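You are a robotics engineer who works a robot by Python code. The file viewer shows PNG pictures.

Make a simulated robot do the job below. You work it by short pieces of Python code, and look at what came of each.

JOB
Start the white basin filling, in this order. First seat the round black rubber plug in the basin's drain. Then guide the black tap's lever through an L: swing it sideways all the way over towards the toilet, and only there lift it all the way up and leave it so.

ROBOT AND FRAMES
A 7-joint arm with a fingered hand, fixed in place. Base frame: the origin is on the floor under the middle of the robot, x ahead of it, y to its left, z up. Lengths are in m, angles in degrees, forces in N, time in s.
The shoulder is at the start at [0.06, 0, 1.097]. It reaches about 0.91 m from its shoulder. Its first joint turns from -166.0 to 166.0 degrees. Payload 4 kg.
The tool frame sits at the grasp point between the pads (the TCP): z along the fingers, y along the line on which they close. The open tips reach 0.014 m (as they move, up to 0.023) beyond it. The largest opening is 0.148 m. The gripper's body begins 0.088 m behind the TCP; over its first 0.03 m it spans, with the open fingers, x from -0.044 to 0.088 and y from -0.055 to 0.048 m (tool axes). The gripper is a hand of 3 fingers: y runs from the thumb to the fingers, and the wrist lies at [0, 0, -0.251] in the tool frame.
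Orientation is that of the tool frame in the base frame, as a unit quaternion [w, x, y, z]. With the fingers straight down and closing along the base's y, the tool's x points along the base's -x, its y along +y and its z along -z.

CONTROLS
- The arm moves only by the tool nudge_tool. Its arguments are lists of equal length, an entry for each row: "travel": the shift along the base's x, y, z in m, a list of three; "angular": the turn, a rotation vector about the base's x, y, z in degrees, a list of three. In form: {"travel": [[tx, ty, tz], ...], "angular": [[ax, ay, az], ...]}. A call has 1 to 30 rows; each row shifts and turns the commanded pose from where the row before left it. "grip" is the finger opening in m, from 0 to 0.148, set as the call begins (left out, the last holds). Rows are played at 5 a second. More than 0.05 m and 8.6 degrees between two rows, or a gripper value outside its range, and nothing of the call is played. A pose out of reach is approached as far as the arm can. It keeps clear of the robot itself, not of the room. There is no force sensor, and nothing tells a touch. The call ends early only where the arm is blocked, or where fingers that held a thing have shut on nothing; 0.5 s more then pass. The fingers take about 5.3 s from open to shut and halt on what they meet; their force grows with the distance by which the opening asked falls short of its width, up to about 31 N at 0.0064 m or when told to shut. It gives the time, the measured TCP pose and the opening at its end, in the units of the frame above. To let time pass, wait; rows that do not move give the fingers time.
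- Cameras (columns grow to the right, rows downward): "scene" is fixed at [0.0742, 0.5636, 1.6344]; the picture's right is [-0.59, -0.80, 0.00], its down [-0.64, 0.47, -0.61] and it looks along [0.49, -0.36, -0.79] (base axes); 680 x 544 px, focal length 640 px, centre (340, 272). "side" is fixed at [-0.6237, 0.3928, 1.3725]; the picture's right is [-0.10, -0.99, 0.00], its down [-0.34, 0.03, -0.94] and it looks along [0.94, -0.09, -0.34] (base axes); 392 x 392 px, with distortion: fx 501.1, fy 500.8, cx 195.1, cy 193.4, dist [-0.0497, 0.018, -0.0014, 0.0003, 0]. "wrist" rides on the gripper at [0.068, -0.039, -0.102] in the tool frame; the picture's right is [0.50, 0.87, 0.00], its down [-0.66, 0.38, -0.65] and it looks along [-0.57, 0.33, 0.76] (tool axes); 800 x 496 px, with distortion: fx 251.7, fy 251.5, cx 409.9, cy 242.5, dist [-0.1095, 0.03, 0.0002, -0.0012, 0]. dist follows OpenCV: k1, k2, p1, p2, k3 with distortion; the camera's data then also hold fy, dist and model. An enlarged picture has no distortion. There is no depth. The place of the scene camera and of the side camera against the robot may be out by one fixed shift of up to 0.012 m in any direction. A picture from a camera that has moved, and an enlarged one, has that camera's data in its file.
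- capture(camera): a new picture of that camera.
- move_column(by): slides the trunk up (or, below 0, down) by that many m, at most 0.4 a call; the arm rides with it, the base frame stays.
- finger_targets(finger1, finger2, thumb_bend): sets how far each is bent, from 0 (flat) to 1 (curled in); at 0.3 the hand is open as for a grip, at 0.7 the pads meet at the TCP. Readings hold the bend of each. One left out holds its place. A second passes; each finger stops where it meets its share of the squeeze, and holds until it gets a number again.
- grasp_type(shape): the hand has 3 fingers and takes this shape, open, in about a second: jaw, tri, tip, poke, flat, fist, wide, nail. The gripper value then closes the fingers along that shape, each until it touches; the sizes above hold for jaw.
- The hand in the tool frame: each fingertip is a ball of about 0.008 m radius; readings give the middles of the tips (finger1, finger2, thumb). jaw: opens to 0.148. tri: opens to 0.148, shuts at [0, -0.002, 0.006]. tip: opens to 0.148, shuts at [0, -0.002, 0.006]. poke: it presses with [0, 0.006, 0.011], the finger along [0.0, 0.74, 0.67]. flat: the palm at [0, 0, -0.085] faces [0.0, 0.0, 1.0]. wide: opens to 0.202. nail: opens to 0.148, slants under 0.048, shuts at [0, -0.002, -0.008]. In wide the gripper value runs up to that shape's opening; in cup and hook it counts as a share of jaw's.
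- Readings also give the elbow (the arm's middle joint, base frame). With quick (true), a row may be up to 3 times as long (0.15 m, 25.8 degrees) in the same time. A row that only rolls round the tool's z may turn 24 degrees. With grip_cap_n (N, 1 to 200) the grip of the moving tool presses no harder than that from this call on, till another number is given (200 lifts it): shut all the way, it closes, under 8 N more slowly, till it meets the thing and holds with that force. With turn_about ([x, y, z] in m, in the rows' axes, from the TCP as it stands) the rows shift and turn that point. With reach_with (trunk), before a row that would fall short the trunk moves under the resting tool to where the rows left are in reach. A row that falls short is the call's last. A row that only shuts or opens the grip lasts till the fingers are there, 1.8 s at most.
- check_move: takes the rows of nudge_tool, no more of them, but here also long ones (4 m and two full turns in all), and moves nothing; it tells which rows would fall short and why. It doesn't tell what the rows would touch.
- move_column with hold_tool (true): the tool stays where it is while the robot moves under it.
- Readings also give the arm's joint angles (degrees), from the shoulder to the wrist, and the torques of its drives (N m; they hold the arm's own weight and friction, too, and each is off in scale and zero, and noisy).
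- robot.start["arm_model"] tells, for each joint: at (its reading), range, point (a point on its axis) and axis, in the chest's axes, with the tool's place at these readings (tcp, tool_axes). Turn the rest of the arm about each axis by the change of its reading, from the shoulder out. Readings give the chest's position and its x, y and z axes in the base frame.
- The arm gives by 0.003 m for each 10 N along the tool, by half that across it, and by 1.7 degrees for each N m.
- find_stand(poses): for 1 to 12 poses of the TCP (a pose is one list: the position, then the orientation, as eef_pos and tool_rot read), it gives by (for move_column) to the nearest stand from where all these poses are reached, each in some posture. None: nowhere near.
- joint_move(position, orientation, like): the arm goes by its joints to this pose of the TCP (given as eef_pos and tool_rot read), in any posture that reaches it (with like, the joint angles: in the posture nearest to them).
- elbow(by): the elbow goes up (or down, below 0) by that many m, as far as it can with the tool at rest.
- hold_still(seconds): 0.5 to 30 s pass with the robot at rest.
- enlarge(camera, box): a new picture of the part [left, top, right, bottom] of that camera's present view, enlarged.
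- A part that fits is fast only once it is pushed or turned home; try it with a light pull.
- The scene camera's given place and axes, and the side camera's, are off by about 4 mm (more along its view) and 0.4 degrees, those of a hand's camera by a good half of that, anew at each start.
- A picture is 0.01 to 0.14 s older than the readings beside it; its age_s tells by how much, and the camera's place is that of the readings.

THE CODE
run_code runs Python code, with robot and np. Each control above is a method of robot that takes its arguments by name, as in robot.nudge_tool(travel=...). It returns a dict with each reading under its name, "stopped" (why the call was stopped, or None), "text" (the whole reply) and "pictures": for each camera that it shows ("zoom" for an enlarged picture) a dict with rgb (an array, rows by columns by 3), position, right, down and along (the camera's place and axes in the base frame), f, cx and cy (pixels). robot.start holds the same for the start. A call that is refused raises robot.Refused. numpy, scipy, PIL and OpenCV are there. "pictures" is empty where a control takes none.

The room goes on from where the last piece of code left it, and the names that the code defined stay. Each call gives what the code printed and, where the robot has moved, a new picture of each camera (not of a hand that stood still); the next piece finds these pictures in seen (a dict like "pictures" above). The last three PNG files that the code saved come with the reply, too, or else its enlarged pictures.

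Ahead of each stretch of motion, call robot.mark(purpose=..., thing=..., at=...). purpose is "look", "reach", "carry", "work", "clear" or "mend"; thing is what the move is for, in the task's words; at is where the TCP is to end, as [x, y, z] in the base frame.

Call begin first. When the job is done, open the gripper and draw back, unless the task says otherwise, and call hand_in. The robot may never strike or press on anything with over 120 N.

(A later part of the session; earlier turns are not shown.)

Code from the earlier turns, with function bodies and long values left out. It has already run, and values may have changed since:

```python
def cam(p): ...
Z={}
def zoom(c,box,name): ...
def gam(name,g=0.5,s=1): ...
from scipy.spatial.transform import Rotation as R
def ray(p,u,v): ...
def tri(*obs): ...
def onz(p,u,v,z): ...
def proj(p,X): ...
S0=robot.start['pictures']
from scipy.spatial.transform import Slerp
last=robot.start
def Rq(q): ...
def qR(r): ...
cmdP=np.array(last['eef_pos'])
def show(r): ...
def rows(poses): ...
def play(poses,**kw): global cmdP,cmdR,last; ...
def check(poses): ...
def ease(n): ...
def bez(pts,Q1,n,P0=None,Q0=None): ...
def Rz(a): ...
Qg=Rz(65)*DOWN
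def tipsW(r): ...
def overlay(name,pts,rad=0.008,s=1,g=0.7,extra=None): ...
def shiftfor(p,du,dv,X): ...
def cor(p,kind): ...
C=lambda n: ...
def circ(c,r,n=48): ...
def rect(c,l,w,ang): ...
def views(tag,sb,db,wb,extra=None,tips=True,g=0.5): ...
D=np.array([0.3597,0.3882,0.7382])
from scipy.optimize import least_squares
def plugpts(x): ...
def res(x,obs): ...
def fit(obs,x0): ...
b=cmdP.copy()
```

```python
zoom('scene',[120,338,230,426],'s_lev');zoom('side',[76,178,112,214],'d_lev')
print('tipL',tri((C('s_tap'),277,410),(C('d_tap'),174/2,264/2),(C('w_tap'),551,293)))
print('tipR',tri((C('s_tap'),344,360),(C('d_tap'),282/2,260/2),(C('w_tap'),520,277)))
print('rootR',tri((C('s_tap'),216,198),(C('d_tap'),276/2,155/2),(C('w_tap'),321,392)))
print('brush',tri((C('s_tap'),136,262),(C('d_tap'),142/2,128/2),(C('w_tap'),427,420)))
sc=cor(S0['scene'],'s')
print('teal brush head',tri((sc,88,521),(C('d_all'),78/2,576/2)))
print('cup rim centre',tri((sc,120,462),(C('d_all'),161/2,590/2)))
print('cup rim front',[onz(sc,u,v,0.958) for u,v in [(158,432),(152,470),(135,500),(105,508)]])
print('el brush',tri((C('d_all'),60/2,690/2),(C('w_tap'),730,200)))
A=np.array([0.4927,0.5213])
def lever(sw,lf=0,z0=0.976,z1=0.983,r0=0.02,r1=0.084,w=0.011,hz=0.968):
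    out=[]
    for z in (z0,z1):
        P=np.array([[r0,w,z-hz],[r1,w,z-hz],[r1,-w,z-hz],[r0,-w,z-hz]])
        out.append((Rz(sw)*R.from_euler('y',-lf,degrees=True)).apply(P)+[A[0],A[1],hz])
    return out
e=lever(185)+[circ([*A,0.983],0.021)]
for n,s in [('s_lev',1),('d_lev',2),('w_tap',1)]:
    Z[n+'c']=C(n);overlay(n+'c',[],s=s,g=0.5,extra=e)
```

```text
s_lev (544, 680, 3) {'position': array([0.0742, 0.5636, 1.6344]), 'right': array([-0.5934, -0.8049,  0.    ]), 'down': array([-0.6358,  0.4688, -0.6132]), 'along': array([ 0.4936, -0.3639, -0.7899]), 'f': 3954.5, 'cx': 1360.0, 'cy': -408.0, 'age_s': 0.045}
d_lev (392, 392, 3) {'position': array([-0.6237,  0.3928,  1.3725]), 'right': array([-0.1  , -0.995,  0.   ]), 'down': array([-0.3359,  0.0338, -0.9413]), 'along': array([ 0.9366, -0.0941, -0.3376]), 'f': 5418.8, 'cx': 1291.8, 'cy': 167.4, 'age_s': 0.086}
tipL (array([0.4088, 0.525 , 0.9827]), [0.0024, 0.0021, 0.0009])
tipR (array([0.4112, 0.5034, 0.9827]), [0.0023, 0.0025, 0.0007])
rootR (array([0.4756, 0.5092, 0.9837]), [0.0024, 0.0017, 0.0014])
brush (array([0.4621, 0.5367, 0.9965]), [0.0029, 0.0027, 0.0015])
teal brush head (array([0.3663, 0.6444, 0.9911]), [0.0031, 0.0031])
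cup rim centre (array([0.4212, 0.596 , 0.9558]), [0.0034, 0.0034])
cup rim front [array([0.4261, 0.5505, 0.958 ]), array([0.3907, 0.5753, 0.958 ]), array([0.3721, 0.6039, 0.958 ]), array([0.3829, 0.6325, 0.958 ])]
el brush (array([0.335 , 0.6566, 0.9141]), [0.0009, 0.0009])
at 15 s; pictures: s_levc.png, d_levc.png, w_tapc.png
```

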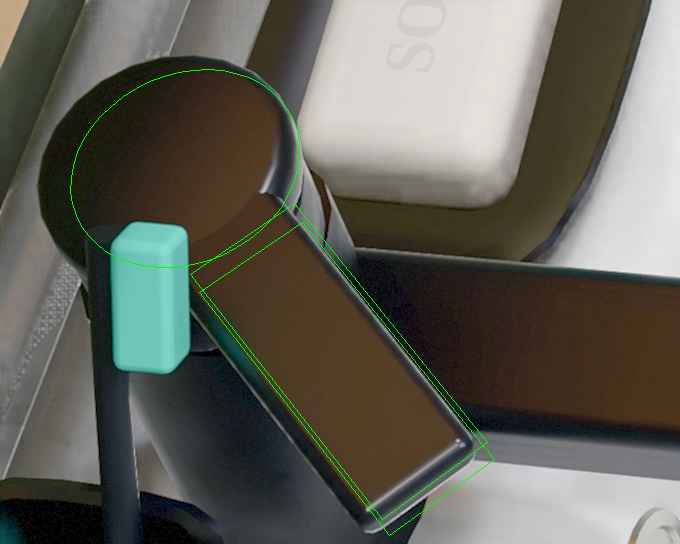

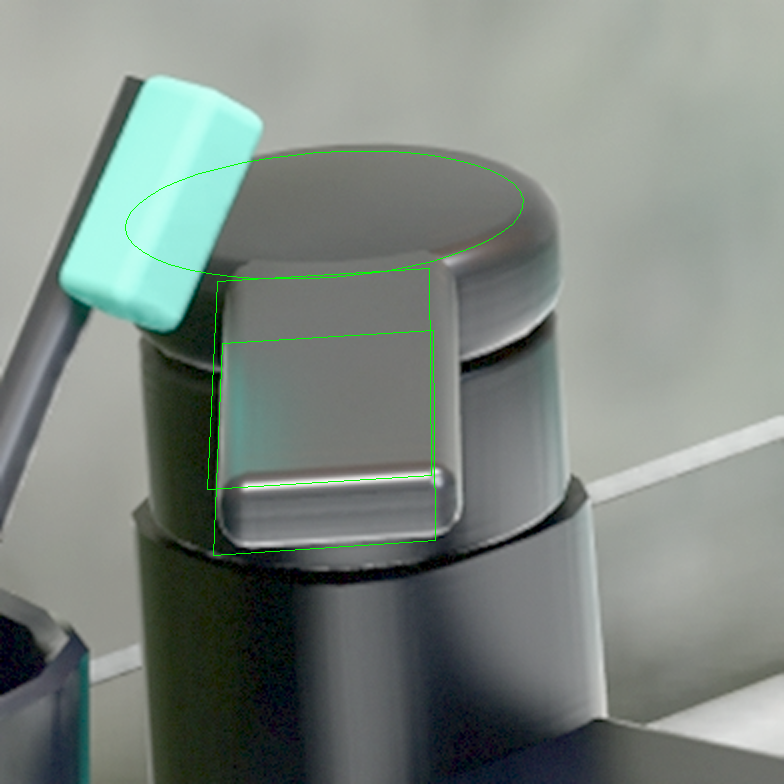

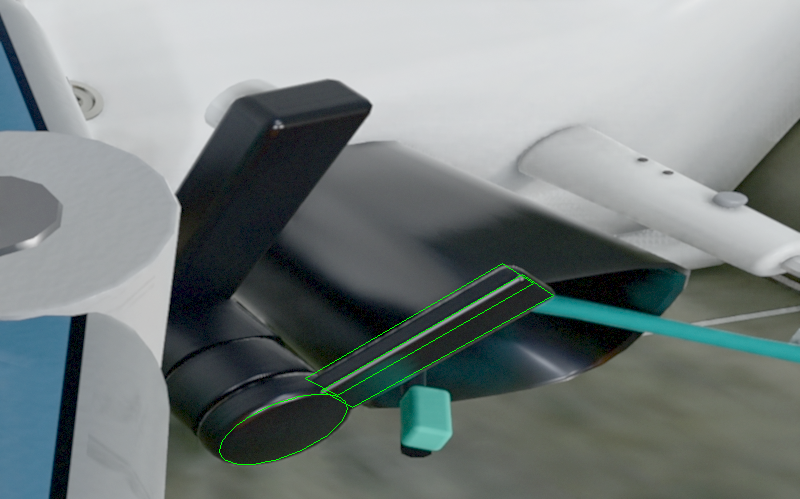

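```python
A=np.array([0.4942,0.5213])
def Qh(psi,p):
    a,b=np.radians([psi,p]);z=np.array([np.cos(b)*np.cos(a),np.cos(b)*np.sin(a),-np.sin(b)]);y=np.array([-np.sin(b)*np.cos(a),-np.sin(b)*np.sin(a),-np.cos(b)])
    return R.from_matrix(np.stack([np.cross(y,z),y,z],1))
def handspheres(r=0.024):
    s=[]
    for d in [(0.866,0.5),(-0.866,0.5),(0,-1)]:
        for rr,z,rad in [(r,0.005,0.0095),(r+0.016,-0.008,0.013),(0.04+r*0.45,-0.036,0.014),(0.04,-0.065,0.012),(0.033,-0.1,0.024)]: s.append([d[0]*rr,d[1]*rr,z,rad])
    s+=[[0,0,-0.13,0.042],[0,0,-0.17,0.032],[0,0,-0.21,0.042],[0,0,-0.251,0.045],[0.072,-0.041,-0.108,0.022]]
    return np.array(s)
def st(P): P=np.atleast_2d(P);return np.stack([(P[:,0]+P[:,1])/2**.5,(P[:,0]-P[:,1])/2**.5,P[:,2]],1)
boxes={'spout':([0.594,-0.04,0.9],[0.72,-0.001,0.937]),'cup':([0.683,-0.175,0.84],[0.76,-0.072,0.96]),'shelf':([0.65,-0.4,1.19],[0.8,0.3,1.8]),'soap':([0.66,0.17,0.84],[0.76,0.25,1.015]),'brush':([0.695,-0.066,0.98],[0.72,-0.043,1.01]),'rim':([0.33,-0.35,0.7],[0.39,0.31,0.845])}
def clear(path,r=0.024):
    hs=handspheres(r);o={}
    for k,(lo,hi) in boxes.items():
        o[k]=round(min((np.linalg.norm(np.maximum(np.maximum(np.array(lo)-st(p+q.apply(hs[:,:3])),st(p+q.apply(hs[:,:3]))-hi),0),axis=1)-hs[:,3]).min() for p,q in path),3)
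    print(o)
def lp(sw,r=0.073,z=0.978): return np.array([A[0]+r*np.cos(np.radians(sw)),A[1]+r*np.sin(np.radians(sw)),z])
Q1=Qh(28,15);G1=lp(185);pre=G1-0.04*np.array([np.cos(np.radians(20)),np.sin(np.radians(20)),0])
P0=np.array([0.3576,0.39,0.785])
up=[(np.array([0.3576,0.39,z]),Qg) for z in (0.760,0.770,0.785)]
def bez2(pts,Q1,n,P0,Q0):
    sl=Slerp([0,1],R.concatenate([Q0,Q1]));out=[]
    for k in np.arange(1,n+1)/n:
        u=0.75*k+1.3*k**2-1.05*k**3;w=0.25*k+0.75*(3*k**2-2*k**3)
        c=[np.array(P0)]+[np.array(p,float) for p in pts]
        while len(c)>1: c=[a*(1-u)+b*u for a,b in zip(c[:-1],c[1:])]
        out.append((c[0],sl(min(w,1.0))))
    return out
go=up+bez2([[0.352,0.385,0.92],[0.315,0.455,0.995],pre],Q1,17,P0,Qg)
sw=[(lp(a),Qh(28+(a-185)*57/85,15)) for a in np.linspace(185,270,7)]
lf=[(lp(270,0.06,1.013),Qh(85,35))]
clear(go);clear(sw[:1]);clear(sw+lf,0.01)
check(go);check(go+sw+lf)
```

```text
{'spout': np.float64(0.014), 'cup': np.float64(0.04), 'shelf': np.float64(0.132), 'soap': np.float64(0.172), 'brush': np.float64(0.051), 'rim': np.float64(0.066)}
{'spout': np.float64(0.011), 'cup': np.float64(0.005), 'shelf': np.float64(0.14), 'soap': np.float64(0.195), 'brush': np.float64(0.013), 'rim': np.float64(0.157)}
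{'spout': np.float64(0.015), 'cup': np.float64(0.01), 'shelf': np.float64(0.059), 'soap': np.float64(0.02), 'brush': np.float64(0.016), 'rim': np.float64(0.153)}
max row 0.022810110692412764 7.2345880651414785
every row is in reach
fingertips at the last pose, as now bent (base frame): [[0.389, 0.497, 0.973], [0.383, 0.507, 0.973], [0.391, 0.504, 0.988]]
max row 0.04000000000000014 20.000000000000018
would fall short: row 23, 24, 25, 26, 27, 28 (row 23: joint 5 at its end (1 is at the shoulder); short by 0.004 m and 2.0 degrees; another posture of the arm reaches the last pose; with reach_with the robot looks for a place from which the rows are in reach)
fingertips at the last pose, as now bent (base frame): [[0.5, 0.461, 1.008], [0.488, 0.462, 1.008], [0.495, 0.471, 1.02]]
at 15 s; pictures: scene, wrist, side
```

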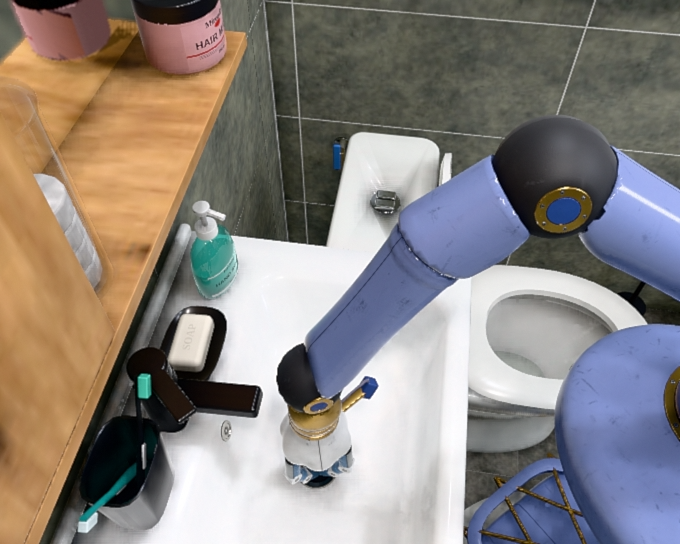

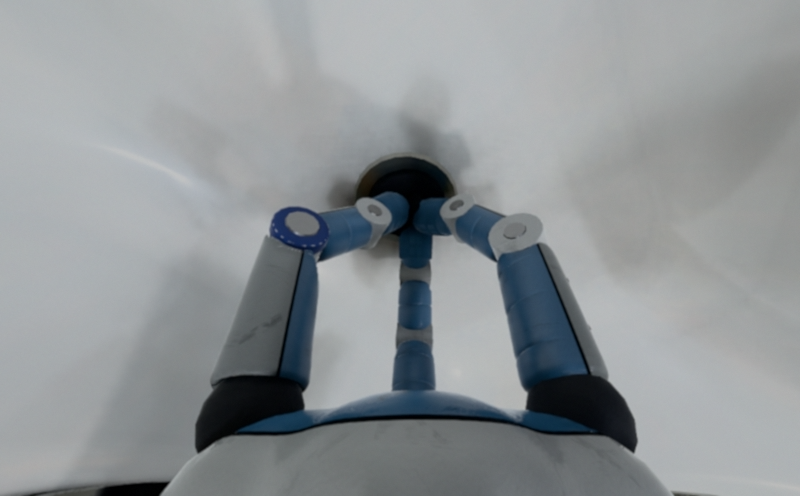

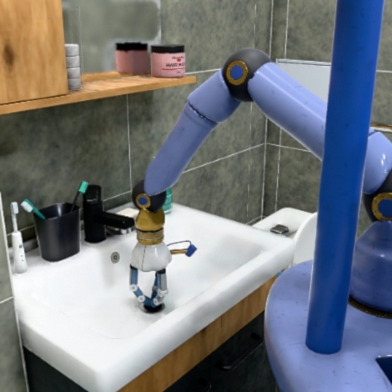

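```python
M=robot.start['arm_model'];q0=np.array(M['at']);rng=np.array(M['range'])
def fk(q,ch=np.array([0,0.0004,1.097]),elb=False):
    Q=R.identity();t=np.zeros(3);E=None
    for i in range(7):
        ax=np.array(M['axis'][i]);ax/=np.linalg.norm(ax);pt=np.array(M['point'][i])
        if i==3:E=Q.apply(pt)+t+ch
        r=R.from_rotvec(ax*np.radians(q[i]-q0[i]));t=t+Q.apply(pt-r.apply(pt));Q=Q*r
    o=(Q.apply(M['tcp'])+t+ch,Q*R.from_matrix(np.array(M['tool_axes']).T))
    return o+(E,) if elb else o
def ik(p,Q,qs,w=2e-5,q3=None):
    def f(q):
        a,b=fk(q);return np.r_[a-p,0.3*(b*Q.inv()).as_rotvec(),w*(q-qs),0 if q3 is None else 2e-4*(q[2]-q3)]
    r=least_squares(f,np.clip(qs,rng[:,0]+.1,rng[:,1]-.1),bounds=(rng[:,0],rng[:,1]));return r.x,np.linalg.norm(r.fun[:6])
qc=np.array(last['joint angles']);print(fk(qc)[0],last['eef_pos'])
np.set_printoptions(precision=3,suppress=True,linewidth=150)
q=qc
for p,Q in go+sw+lf:
    q,e=ik(p,Q,q);print(q.round(0),round(e,4))
print()
for q3 in (0,15,30):
    q=np.array([-60,30,q3,100,45,-65,-130.])
    for p,Q in go[-1:]+sw+lf:
        q,e=ik(p,Q,q,q3=q3);print(q.round(0),round(e,4),fk(q,elb=True)[2])
    print()
```

```text
[0.357  0.3889 0.7582] [0.3569, 0.3881, 0.7569]
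[-42.  54.  14.  95. -22.  33. -86.] 0.0
[-42.  53.  15.  96. -21.  34. -86.] 0.0
[-41.  51.  15.  96. -21.  35. -87.] 0.0
[-42.  48.  15.  98. -22.  35. -86.] 0.0
[-44.  44.  14. 101. -23.  35. -85.] 0.0
[-47.  41.  12. 103. -26.  35. -83.] 0.0
[-51.  37.  10. 105. -29.  34. -80.] 0.0
[-56.  34.   7. 108. -35.  33. -76.] 0.0
[-62.  31.   3. 110. -41.  33. -70.] 0.0
[-68.  29.  -0. 111. -49.  33. -64.] 0.0
[-74.  28.  -4. 113. -58.  33. -57.] 0.0
[-79.  28.  -7. 114. -68.  34. -50.] 0.0
[-83.  29.  -9. 115. -79.  36. -42.] 0.0
[-85.  30. -11. 116. -89.  38. -35.] 0.0
[-87.  32. -12. 117. -98.  41. -28.] 0.0
[ -87.   34.  -13.  117. -107.   44.  -23.] 0.0
[ -87.   37.  -13.  117. -114.   47.  -19.] 0.0
[ -87.   39.  -14.  117. -119.   50.  -16.] 0.0
[ -87.   41.  -15.  117. -123.   52.  -13.] 0.0
[ -87.   42.  -15.  117. -125.   54.  -12.] 0.0
[ -83.   44.  -16.  112. -128.   50.  -12.] 0.0
[ -76.   41.  -15.  120. -150.   53.   -2.] 0.0
[ -19.   48.   44.  124. -164.   63.  -37.] 0.0104
[  15.  118.   98.  125. -164.   59. -128.] 0.0093
[  22.  114.   95.  122. -154.   43. -135.] 0.0
[  25.  100.   88.  114. -138.   22. -141.] 0.0
[  21.   80.   73.  104. -135.   -6. -130.] 0.0
[   2.   46.   48.   97. -139.  -20.  -95.] 0.0

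[-113.   54.  -47.  117.   53.  -35. -172.] 0.0012 [-0.025  0.274  1.277]
[-106.   55.  -46.  112.   50.  -33. -172.] 0.001 [0.007 0.286 1.271]
[ -87.   44.  -28.  120.   28.  -49. -172.] 0.0005 [0.088 0.255 1.318]
[ -70.   39.  -16.  124.    8.  -56. -172.] 0.0002 [0.152 0.222 1.336]
[ -53.   38.   -7.  125.  -12.  -59. -172.] 0.0001 [0.206 0.185 1.34 ]
[ -38.   39.   -0.  122.  -32.  -58. -169.] 0.0 [0.249 0.149 1.336]
[ -31.   42.   -0.  114.  -52.  -59. -161.] 0.0 [0.275 0.131 1.324]
[ -27.   46.   -0.  104.  -69.  -61. -151.] 0.0 [0.299 0.12  1.304]
[ -32.   36.   -0.   97.  -98.  -42. -117.] 0.0 [0.252 0.119 1.349]

[-112.   54.  -47.  117.   53.  -35. -172.] 0.0016 [-0.024  0.274  1.277]
[-106.   55.  -46.  112.   49.  -34. -172.] 0.0014 [0.007 0.286 1.271]
[ -87.   44.  -28.  120.   28.  -49. -172.] 0.0008 [0.089 0.255 1.318]
[ -70.   39.  -16.  124.    8.  -56. -172.] 0.0005 [0.152 0.222 1.336]
[ -53.   38.   -7.  125.  -12.  -59. -172.] 0.0003 [0.206 0.185 1.34 ]
[ -34.   39.    5.  122.  -32.  -57. -172.] 0.0002 [0.258 0.137 1.335]
[ -19.   43.   15.  114.  -54.  -52. -167.] 0.0 [0.298 0.092 1.32 ]
[ -15.   47.   15.  104.  -74.  -53. -154.] 0.0 [0.319 0.08  1.3  ]
[ -21.   37.   15.   97. -105.  -35. -115.] 0.0 [0.271 0.09  1.346]

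[-112.   53.  -47.  117.   53.  -35. -172.] 0.0019 [-0.023  0.274  1.278]
[-105.   54.  -45.  112.   49.  -34. -172.] 0.0017 [0.008 0.286 1.272]
[ -87.   44.  -28.  120.   28.  -49. -172.] 0.001 [0.089 0.255 1.318]
[ -70.   39.  -16.  124.    8.  -56. -172.] 0.0007 [0.153 0.222 1.336]
[ -52.   38.   -7.  125.  -12.  -59. -172.] 0.0006 [0.207 0.185 1.34 ]
[ -34.   39.    5.  121.  -32.  -57. -172.] 0.0006 [0.258 0.137 1.335]
[ -10.   45.   25.  114.  -54.  -47. -172.] 0.0001 [0.314 0.063 1.312]
[  -4.   51.   30.  104.  -80.  -44. -157.] 0.0 [0.339 0.037 1.286]
[ -10.   39.   29.   97. -116.  -28. -110.] 0.0 [0.29  0.06  1.338]
at 15 s; pictures: none, as the robot has not moved
```

```python
np.set_printoptions(precision=4)
def fw(psi): return np.array([np.cos(np.radians(psi)),np.sin(np.radians(psi)),0])
def gp(a,psi,r=0.068,z=0.9775): return (lp(a,r,z)-0.0065*fw(psi),Qh(psi,15))
def liftpose(pose,a,ang,hz=0.972,hr=0.0):
    Hn=np.array([A[0],A[1],hz])+hr*fw(a);ax=np.cross(fw(a),[0,0,1]);r=R.from_rotvec(ax*np.radians(ang))
    return (Hn+r.apply(pose[0]-Hn),r*pose[1])
G1,Q1=gp(185,27);pre=G1-0.04*fw(22)+[0,0,-0.001]
go=up+bez2([[0.352,0.385,0.92],[0.305,0.455,1.0],pre],Q1,17,P0,Qg)
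clear(go);clear([(G1,Q1)],0.022)
for pe in (34,38,42,46):
    sw=[gp(a,27+(a-185)*(pe-27)/85) for a in np.linspace(185,280,7)]
    lf=[liftpose(sw[-1],280,k) for k in (12,24,36)]
    print(pe);clear(sw+lf,0.01);check(go+sw+lf)
```

```text
{'spout': np.float64(0.012), 'cup': np.float64(0.043), 'shelf': np.float64(0.132), 'soap': np.float64(0.172), 'brush': np.float64(0.053), 'rim': np.float64(0.066)}
{'spout': np.float64(0.011), 'cup': np.float64(0.007), 'shelf': np.float64(0.141), 'soap': np.float64(0.196), 'brush': np.float64(0.016), 'rim': np.float64(0.156)}
34
{'spout': np.float64(0.014), 'cup': np.float64(0.011), 'shelf': np.float64(0.046), 'soap': np.float64(0.095), 'brush': np.float64(0.019), 'rim': np.float64(0.153)}
max row 0.04001249804748527 12.000000000000005
every row is in reach
fingertips at the last pose, as now bent (base frame): [[0.504, 0.46, 1.017], [0.497, 0.468, 1.01], [0.503, 0.476, 1.024]]
38
{'spout': np.float64(0.014), 'cup': np.float64(0.011), 'shelf': np.float64(0.041), 'soap': np.float64(0.091), 'brush': np.float64(0.019), 'rim': np.float64(0.153)}
max row 0.04001249804748527 12.000000000000016
every row is in reach
fingertips at the last pose, as now bent (base frame): [[0.504, 0.461, 1.017], [0.497, 0.468, 1.011], [0.503, 0.476, 1.024]]
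42
{'spout': np.float64(0.014), 'cup': np.float64(0.011), 'shelf': np.float64(0.036), 'soap': np.float64(0.086), 'brush': np.float64(0.019), 'rim': np.float64(0.153)}
max row 0.04001249804748527 11.999999999999998
would fall short: row 26, 27 (row 26: joint 5 at its end (1 is at the shoulder); short by 0.008 m and 1.0 degrees; another posture of the arm reaches the last pose; with reach_with the robot looks for a place from which the rows are in reach)
fingertips at the last pose, as now bent (base frame): [[0.505, 0.461, 1.017], [0.497, 0.467, 1.011], [0.503, 0.476, 1.024]]
46
{'spout': np.float64(0.014), 'cup': np.float64(0.011), 'shelf': np.float64(0.032), 'soap': np.float64(0.078), 'brush': np.float64(0.019), 'rim': np.float64(0.152)}
max row 0.04001249804748527 12.000000000000004
would fall short: row 25, 26, 27, 28 (row 25: joint 5 at its end (1 is at the shoulder); short by 0.006 m and 1.0 degrees; another posture of the arm reaches the last pose; with reach_with the robot looks for a place from which the rows are in reach)
fingertips at the last pose, as now bent (base frame): [[0.505, 0.461, 1.017], [0.497, 0.467, 1.011], [0.503, 0.476, 1.024]]
at 15 s; pictures: scene, wrist, side
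```

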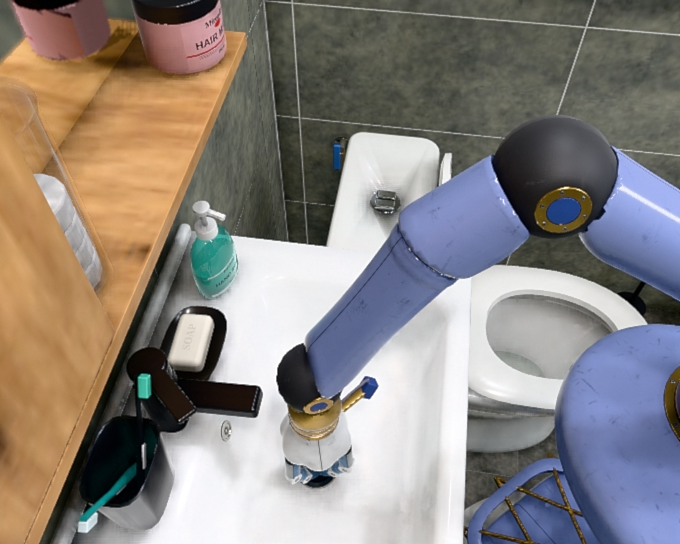

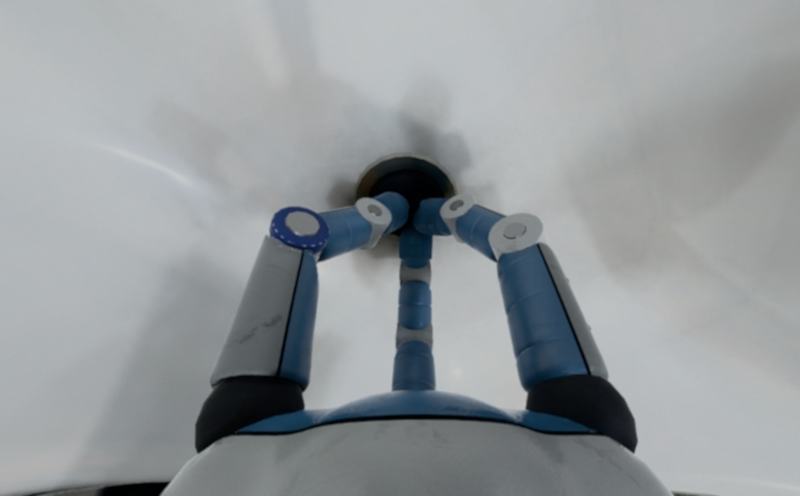

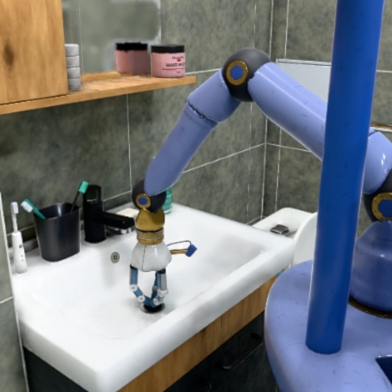

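```python
robot.mark(purpose='work',thing='round black rubber plug',at=[0.358,0.39,0.756])
play([(np.array([0.3579,0.3904,0.755]),Qg),(np.array([0.3579,0.3904,0.7525]),Qg)])
robot.mark(purpose='clear',thing='round black rubber plug',at=[0.358,0.39,0.76])
play([(np.array([0.3579,0.3904,z]),Qg) for z in (0.7535,0.755,0.757,0.7585,0.760)],grip=0.032)
views('9',[280,435,355,495],[125,275,180,330],[330,135,500,275],extra=None,tips=False)
```

```text
stopped None
time 15.7
eef_pos [0.3575, 0.3899, 0.7571]
tool_rot [-0.001, -0.537, 0.844, 0.0]
gripper_width 0.0098
bend [0.71, 0.71, 0.67]
fingertips [[0.0062, 0.0057, 0.0037], [-0.0052, 0.0058, 0.0034], [0.0005, -0.0113, 0.0053]]
joint angles [-42.2, 54.9, 14.1, 95.3, -21.6, 32.6, -86.0]
joint torques [-0.14, -14.75, 0.25, -2.31, -0.22, -0.02, 0.03]
elbow [0.2747, 0.2048, 1.263]
chest position [-0.0009, -0.0001, 1.0964]
cmd [0.3579 0.3904 0.7525] err [-0.0004 -0.0005  0.0046] [-0.0615  0.0966 -0.0664]
stopped None
time 17.0
eef_pos [0.3581, 0.3892, 0.761]
tool_rot [-0.002, -0.537, 0.844, -0.001]
gripper_width 0.0332
bend [0.62, 0.62, 0.61]
fingertips [[0.0193, 0.0114, 0.0049], [-0.0201, 0.0114, 0.0053], [-0.0004, -0.0244, 0.0058]]
joint angles [-41.9, 54.4, 14.4, 95.4, -21.5, 33.1, -86.2]
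joint torques [-0.01, -18.76, 1.54, -3.05, -0.04, 0.13, -0.09]
elbow [0.2718, 0.2015, 1.2629]
chest position [-0.0004, 0.0002, 1.0962]
cmd [0.3579 0.3904 0.76  ] err [ 0.0002 -0.0012  0.001 ] [-0.2197  0.1317 -0.0664]
at 17 s; pictures: scene, wrist, side, s9c.png, d9c.png, w9c.png
```

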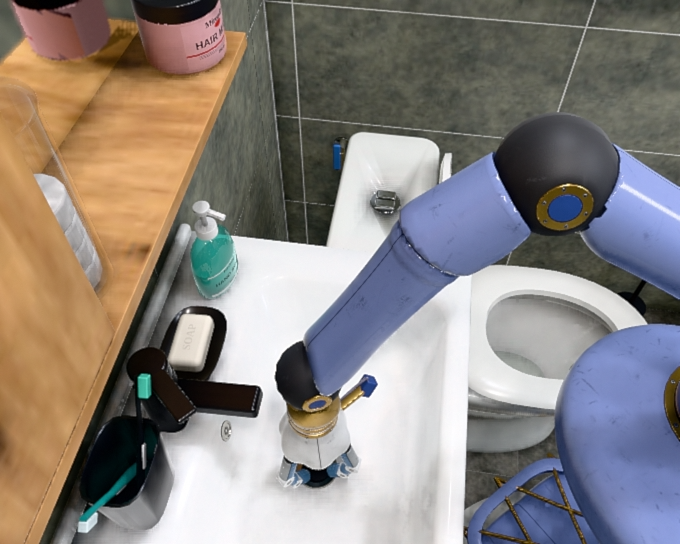

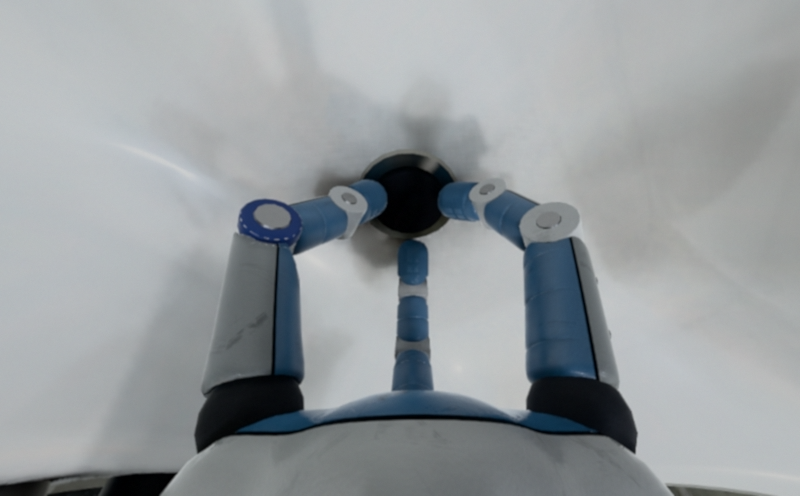

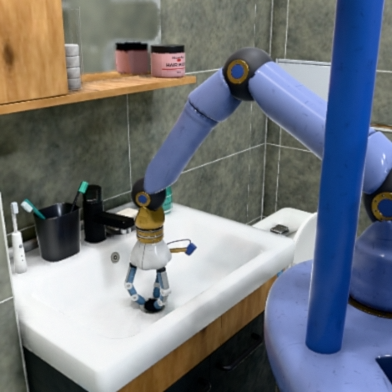

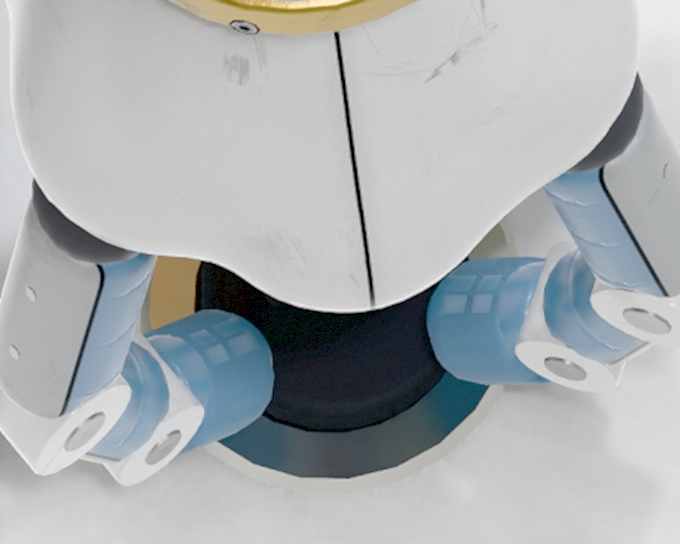

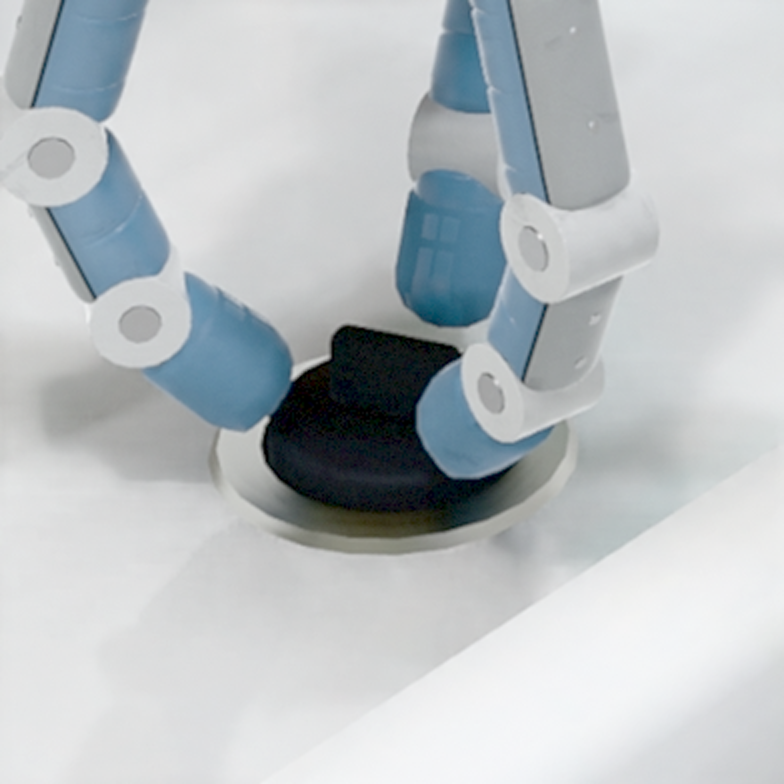

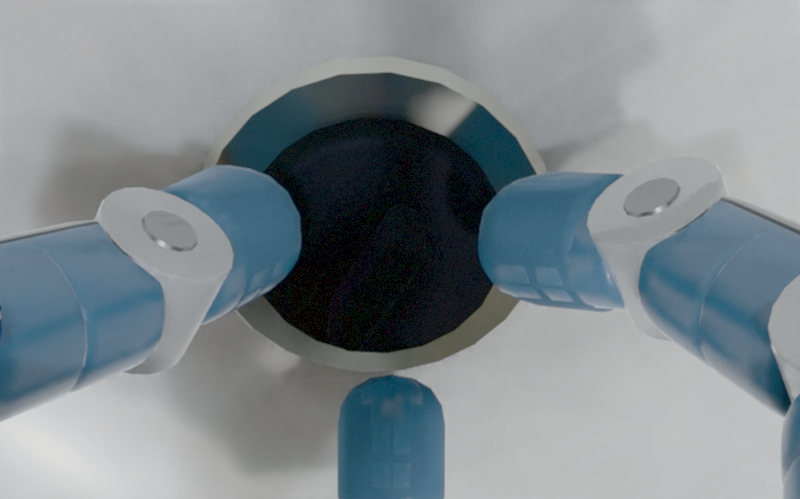

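```python
robot.mark(purpose='reach',thing="black tap's lever",at=G1.tolist())
go=up[1:]+bez2([[0.350,0.383,0.92],[0.30,0.45,1.0],pre],Q1,17,P0,Qg)
clear(go)
play(go)
L10=last
e=lever(185,z0=0.976,z1=0.984,w=0.012,r1=0.085)+[circ([*A,0.983],0.022)]
views('10',[120,330,280,458],[70,165,150,245],[300,100,520,300],extra=e,tips=True)
```

```text
{'spout': np.float64(0.012), 'cup': np.float64(0.043), 'shelf': np.float64(0.133), 'soap': np.float64(0.172), 'brush': np.float64(0.053), 'rim': np.float64(0.069)}
stopped None
time 21.2
eef_pos [0.3831, 0.4968, 0.9764]
tool_rot [-0.518, 0.675, -0.417, 0.319]
gripper_width 0.0338
bend [0.61, 0.62, 0.61]
fingertips [[0.021, 0.0115, 0.0068], [-0.0201, 0.0114, 0.0053], [-0.0004, -0.0244, 0.0058]]
joint angles [-91.4, 42.8, -20.0, 117.1, -122.8, 51.3, -10.5]
joint torques [-0.26, -16.25, -2.32, -2.68, -0.24, 1.21, -0.06]
elbow [0.067, 0.2551, 1.3205]
chest position [-0.0005, 0.0003, 1.0961]
cmd [0.3836 0.4974 0.9765] err [-0.0005 -0.0006 -0.0001] [ 0.0505  0.073  -0.3538]
s10c [451.7676 362.3216]
s10c [367.8746 496.2801]
s10c [357.4719 357.8894]
d10c [360.7499 441.6637]
d10c [187.2009 478.6695]
d10c [245.2848 300.7975]
w10c [509.3542 261.3654]
w10c [408.4986 389.575 ]
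w10c [308.354 266.296]
at 21 s; pictures: scene, wrist, side, s10c.png, d10c.png, w10c.png
```

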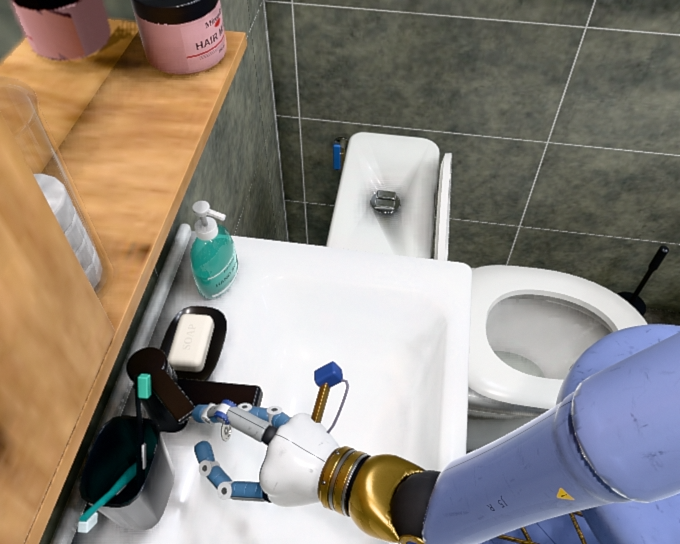

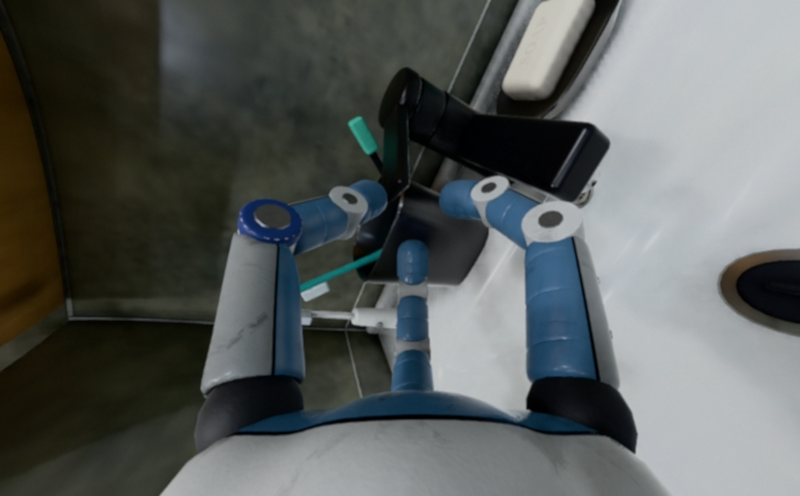

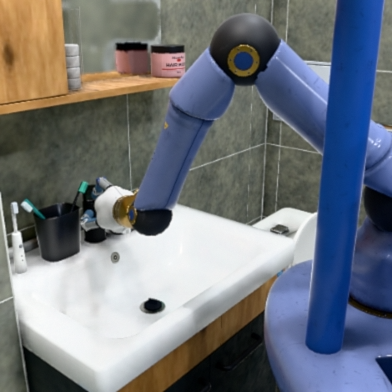

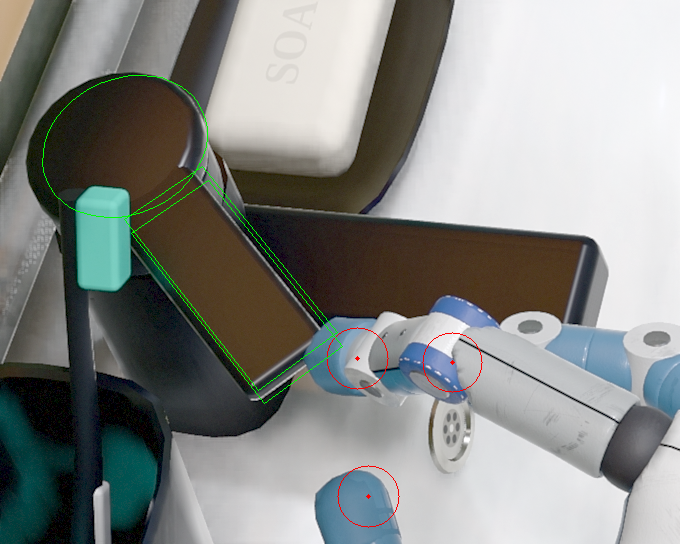

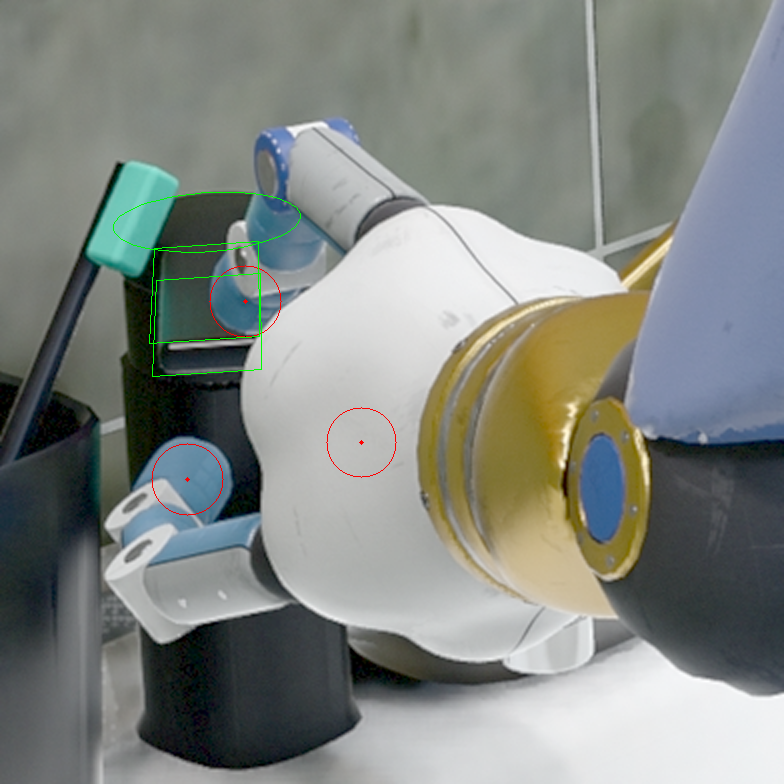

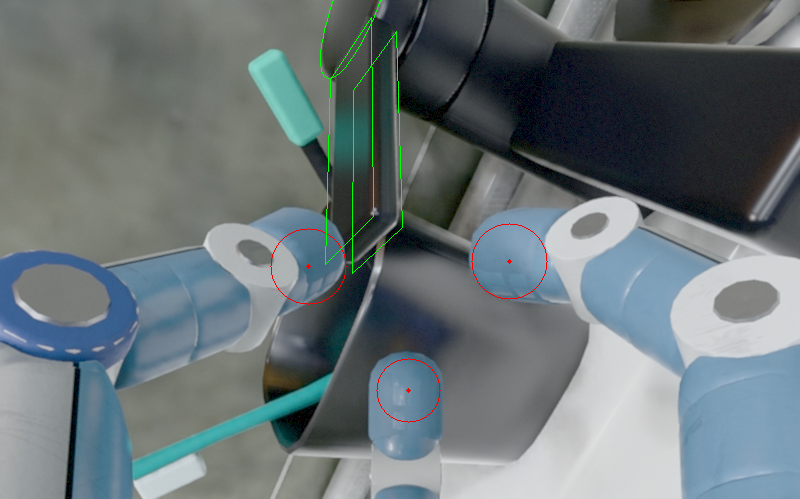

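```python
ZL=0.976
G1,Q1=gp(185,27,z=ZL)
robot.mark(purpose='reach',thing="black tap's lever",at=G1.tolist())
play(bez([G1],Q1,5))
play([(G1,Q1)],grip=0.0,grip_cap_n=20)
L11=last
views('11',[120,330,280,458],[70,165,150,245],[300,70,540,290],extra=e,tips=False)
```

```text
stopped None
time 22.7
eef_pos [0.4208, 0.5113, 0.9768]
tool_rot [-0.518, 0.675, -0.417, 0.319]
gripper_width 0.0338
bend [0.61, 0.62, 0.61]
fingertips [[0.021, 0.0115, 0.0068], [-0.0201, 0.0114, 0.0053], [-0.0004, -0.0244, 0.0058]]
joint angles [-88.2, 45.5, -22.2, 111.6, -125.8, 47.1, -10.2]
joint torques [0.15, -16.28, -2.76, -3.57, -0.27, 1.07, -0.03]
elbow [0.0823, 0.2638, 1.313]
chest position [-0.0005, 0.0003, 1.0964]
cmd [0.4207 0.5124 0.976 ] err [ 0.0001 -0.0011  0.0008] [ 0.0505  0.073  -0.3538]
stopped None
time 24.7
eef_pos [0.4222, 0.5128, 0.9772]
tool_rot [-0.519, 0.675, -0.417, 0.319]
gripper_width 0.0091
bend [0.7, 0.71, 0.66]
fingertips [[0.0066, 0.0059, 0.0044], [-0.0042, 0.0055, 0.005], [-0.0004, -0.013, 0.0054]]
joint angles [-88.1, 45.6, -22.2, 111.5, -125.9, 47.1, -10.1]
joint torques [-0.37, -16.55, -2.57, -3.03, -0.13, 1.24, -0.01]
elbow [0.0819, 0.2654, 1.3086]
chest position [-0.0003, 0.0004, 1.0964]
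cmd [0.4207 0.5124 0.976 ] err [0.0015 0.0004 0.0012] [ 0.128   0.0255 -0.3172]
at 25 s; pictures: scene, wrist, side, s11c.png, d11c.png, w11c.png
```

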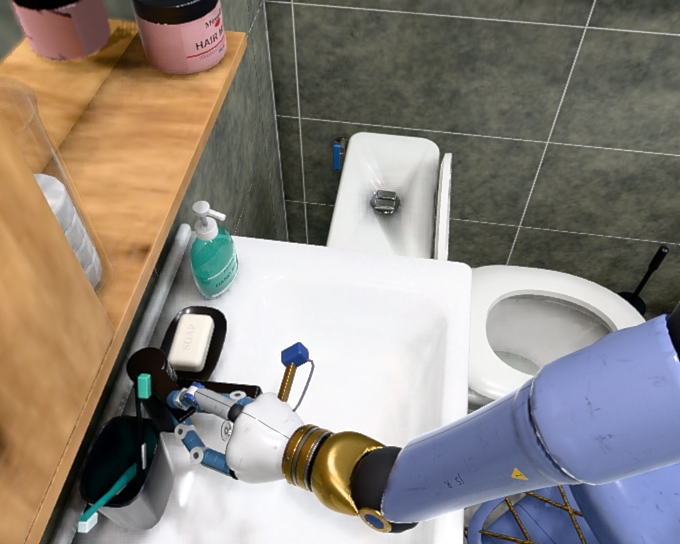

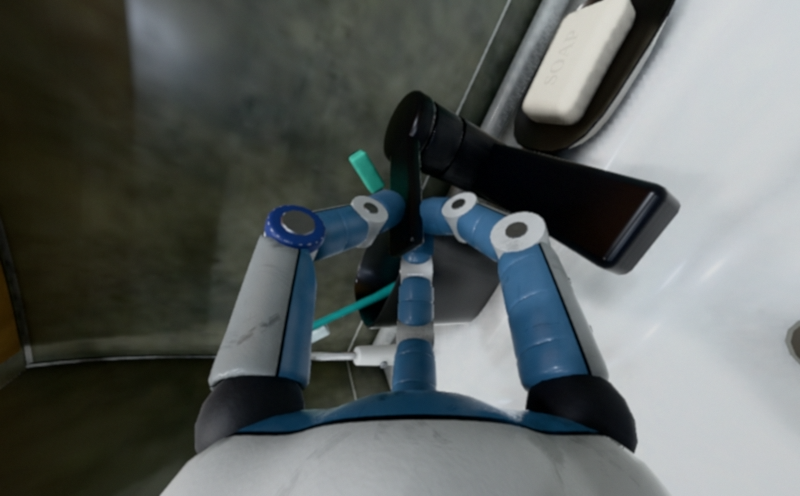

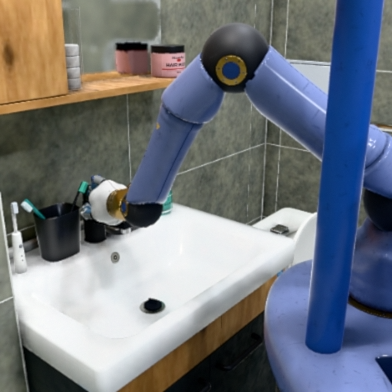

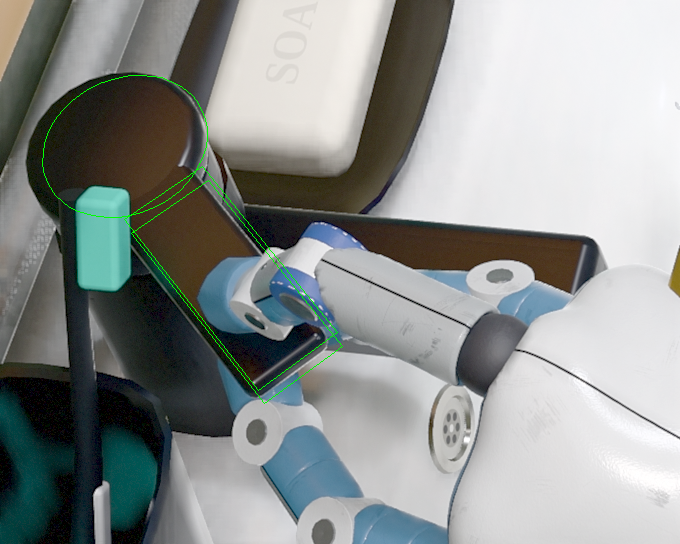

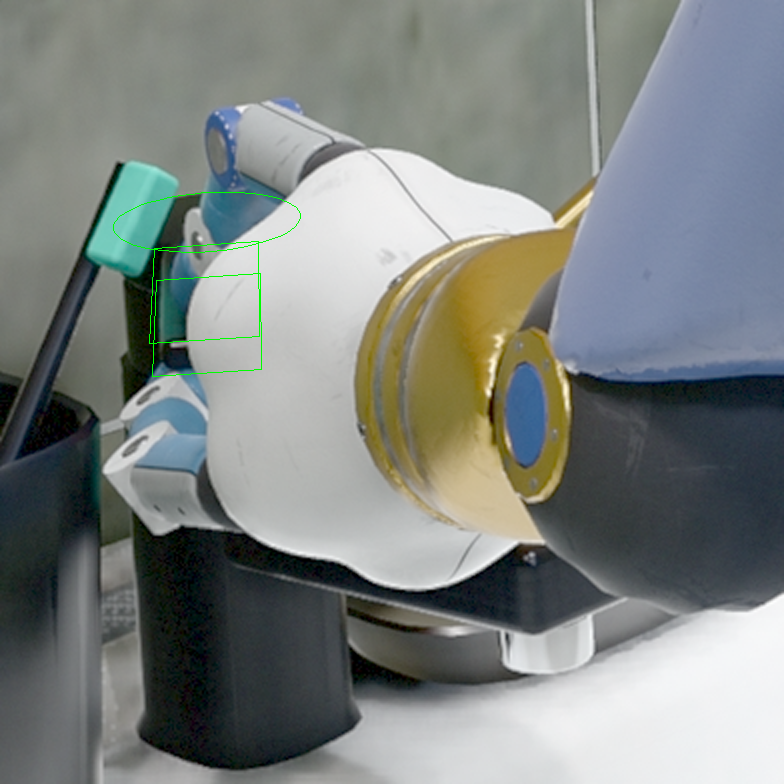

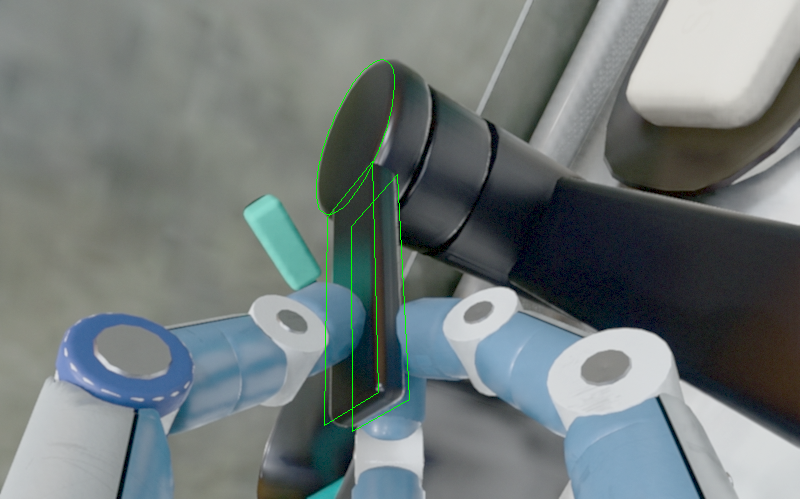

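```python
def psi_of(a): return min(36,27+(a-185)*9/80)
sw=[gp(a,psi_of(a),z=ZL) for a in 185+80*ease(13)]
robot.mark(purpose='work',thing="black tap's lever",at=gp(270,36,z=ZL)[0].tolist())
check(sw)
play(sw)
L12=last
def lev(a,l=0,**k): return lever(a,l,z0=0.976,z1=0.984,w=0.012,r1=0.085,**k)
views('12',[120,310,280,438],[70,165,150,245],[300,70,540,290],extra=lev(265)+[circ([*A,0.983],0.022)],tips=False)
```

```text
max row 0.010121939621778342 0.9503868912152941
every row is in reach
fingertips at the last pose, as now bent (base frame): [[0.489, 0.445, 0.97], [0.483, 0.454, 0.971], [0.49, 0.454, 0.988]]
stopped None
time 27.8
eef_pos [0.4802, 0.4525, 0.9758]
tool_rot [-0.541, 0.709, -0.358, 0.275]
gripper_width 0.0092
bend [0.7, 0.71, 0.66]
fingertips [[0.0066, 0.0059, 0.0044], [-0.0027, 0.0059, 0.0049], [-0.0004, -0.013, 0.0054]]
joint angles [-72.8, 41.5, -22.2, 121.6, -161.7, 52.3, 8.1]
joint torques [2.64, -14.53, -4.06, -2.25, 1.11, 0.87, 0.02]
elbow [0.1481, 0.2326, 1.3259]
chest position [-0.0008, 0.0006, 1.0964]
cmd [0.483  0.4497 0.976 ] err [-0.0028  0.0028 -0.0002] [-0.2582  0.1012  0.3043]
at 28 s; pictures: scene, wrist, side, s12c.png, d12c.png, w12c.png
```

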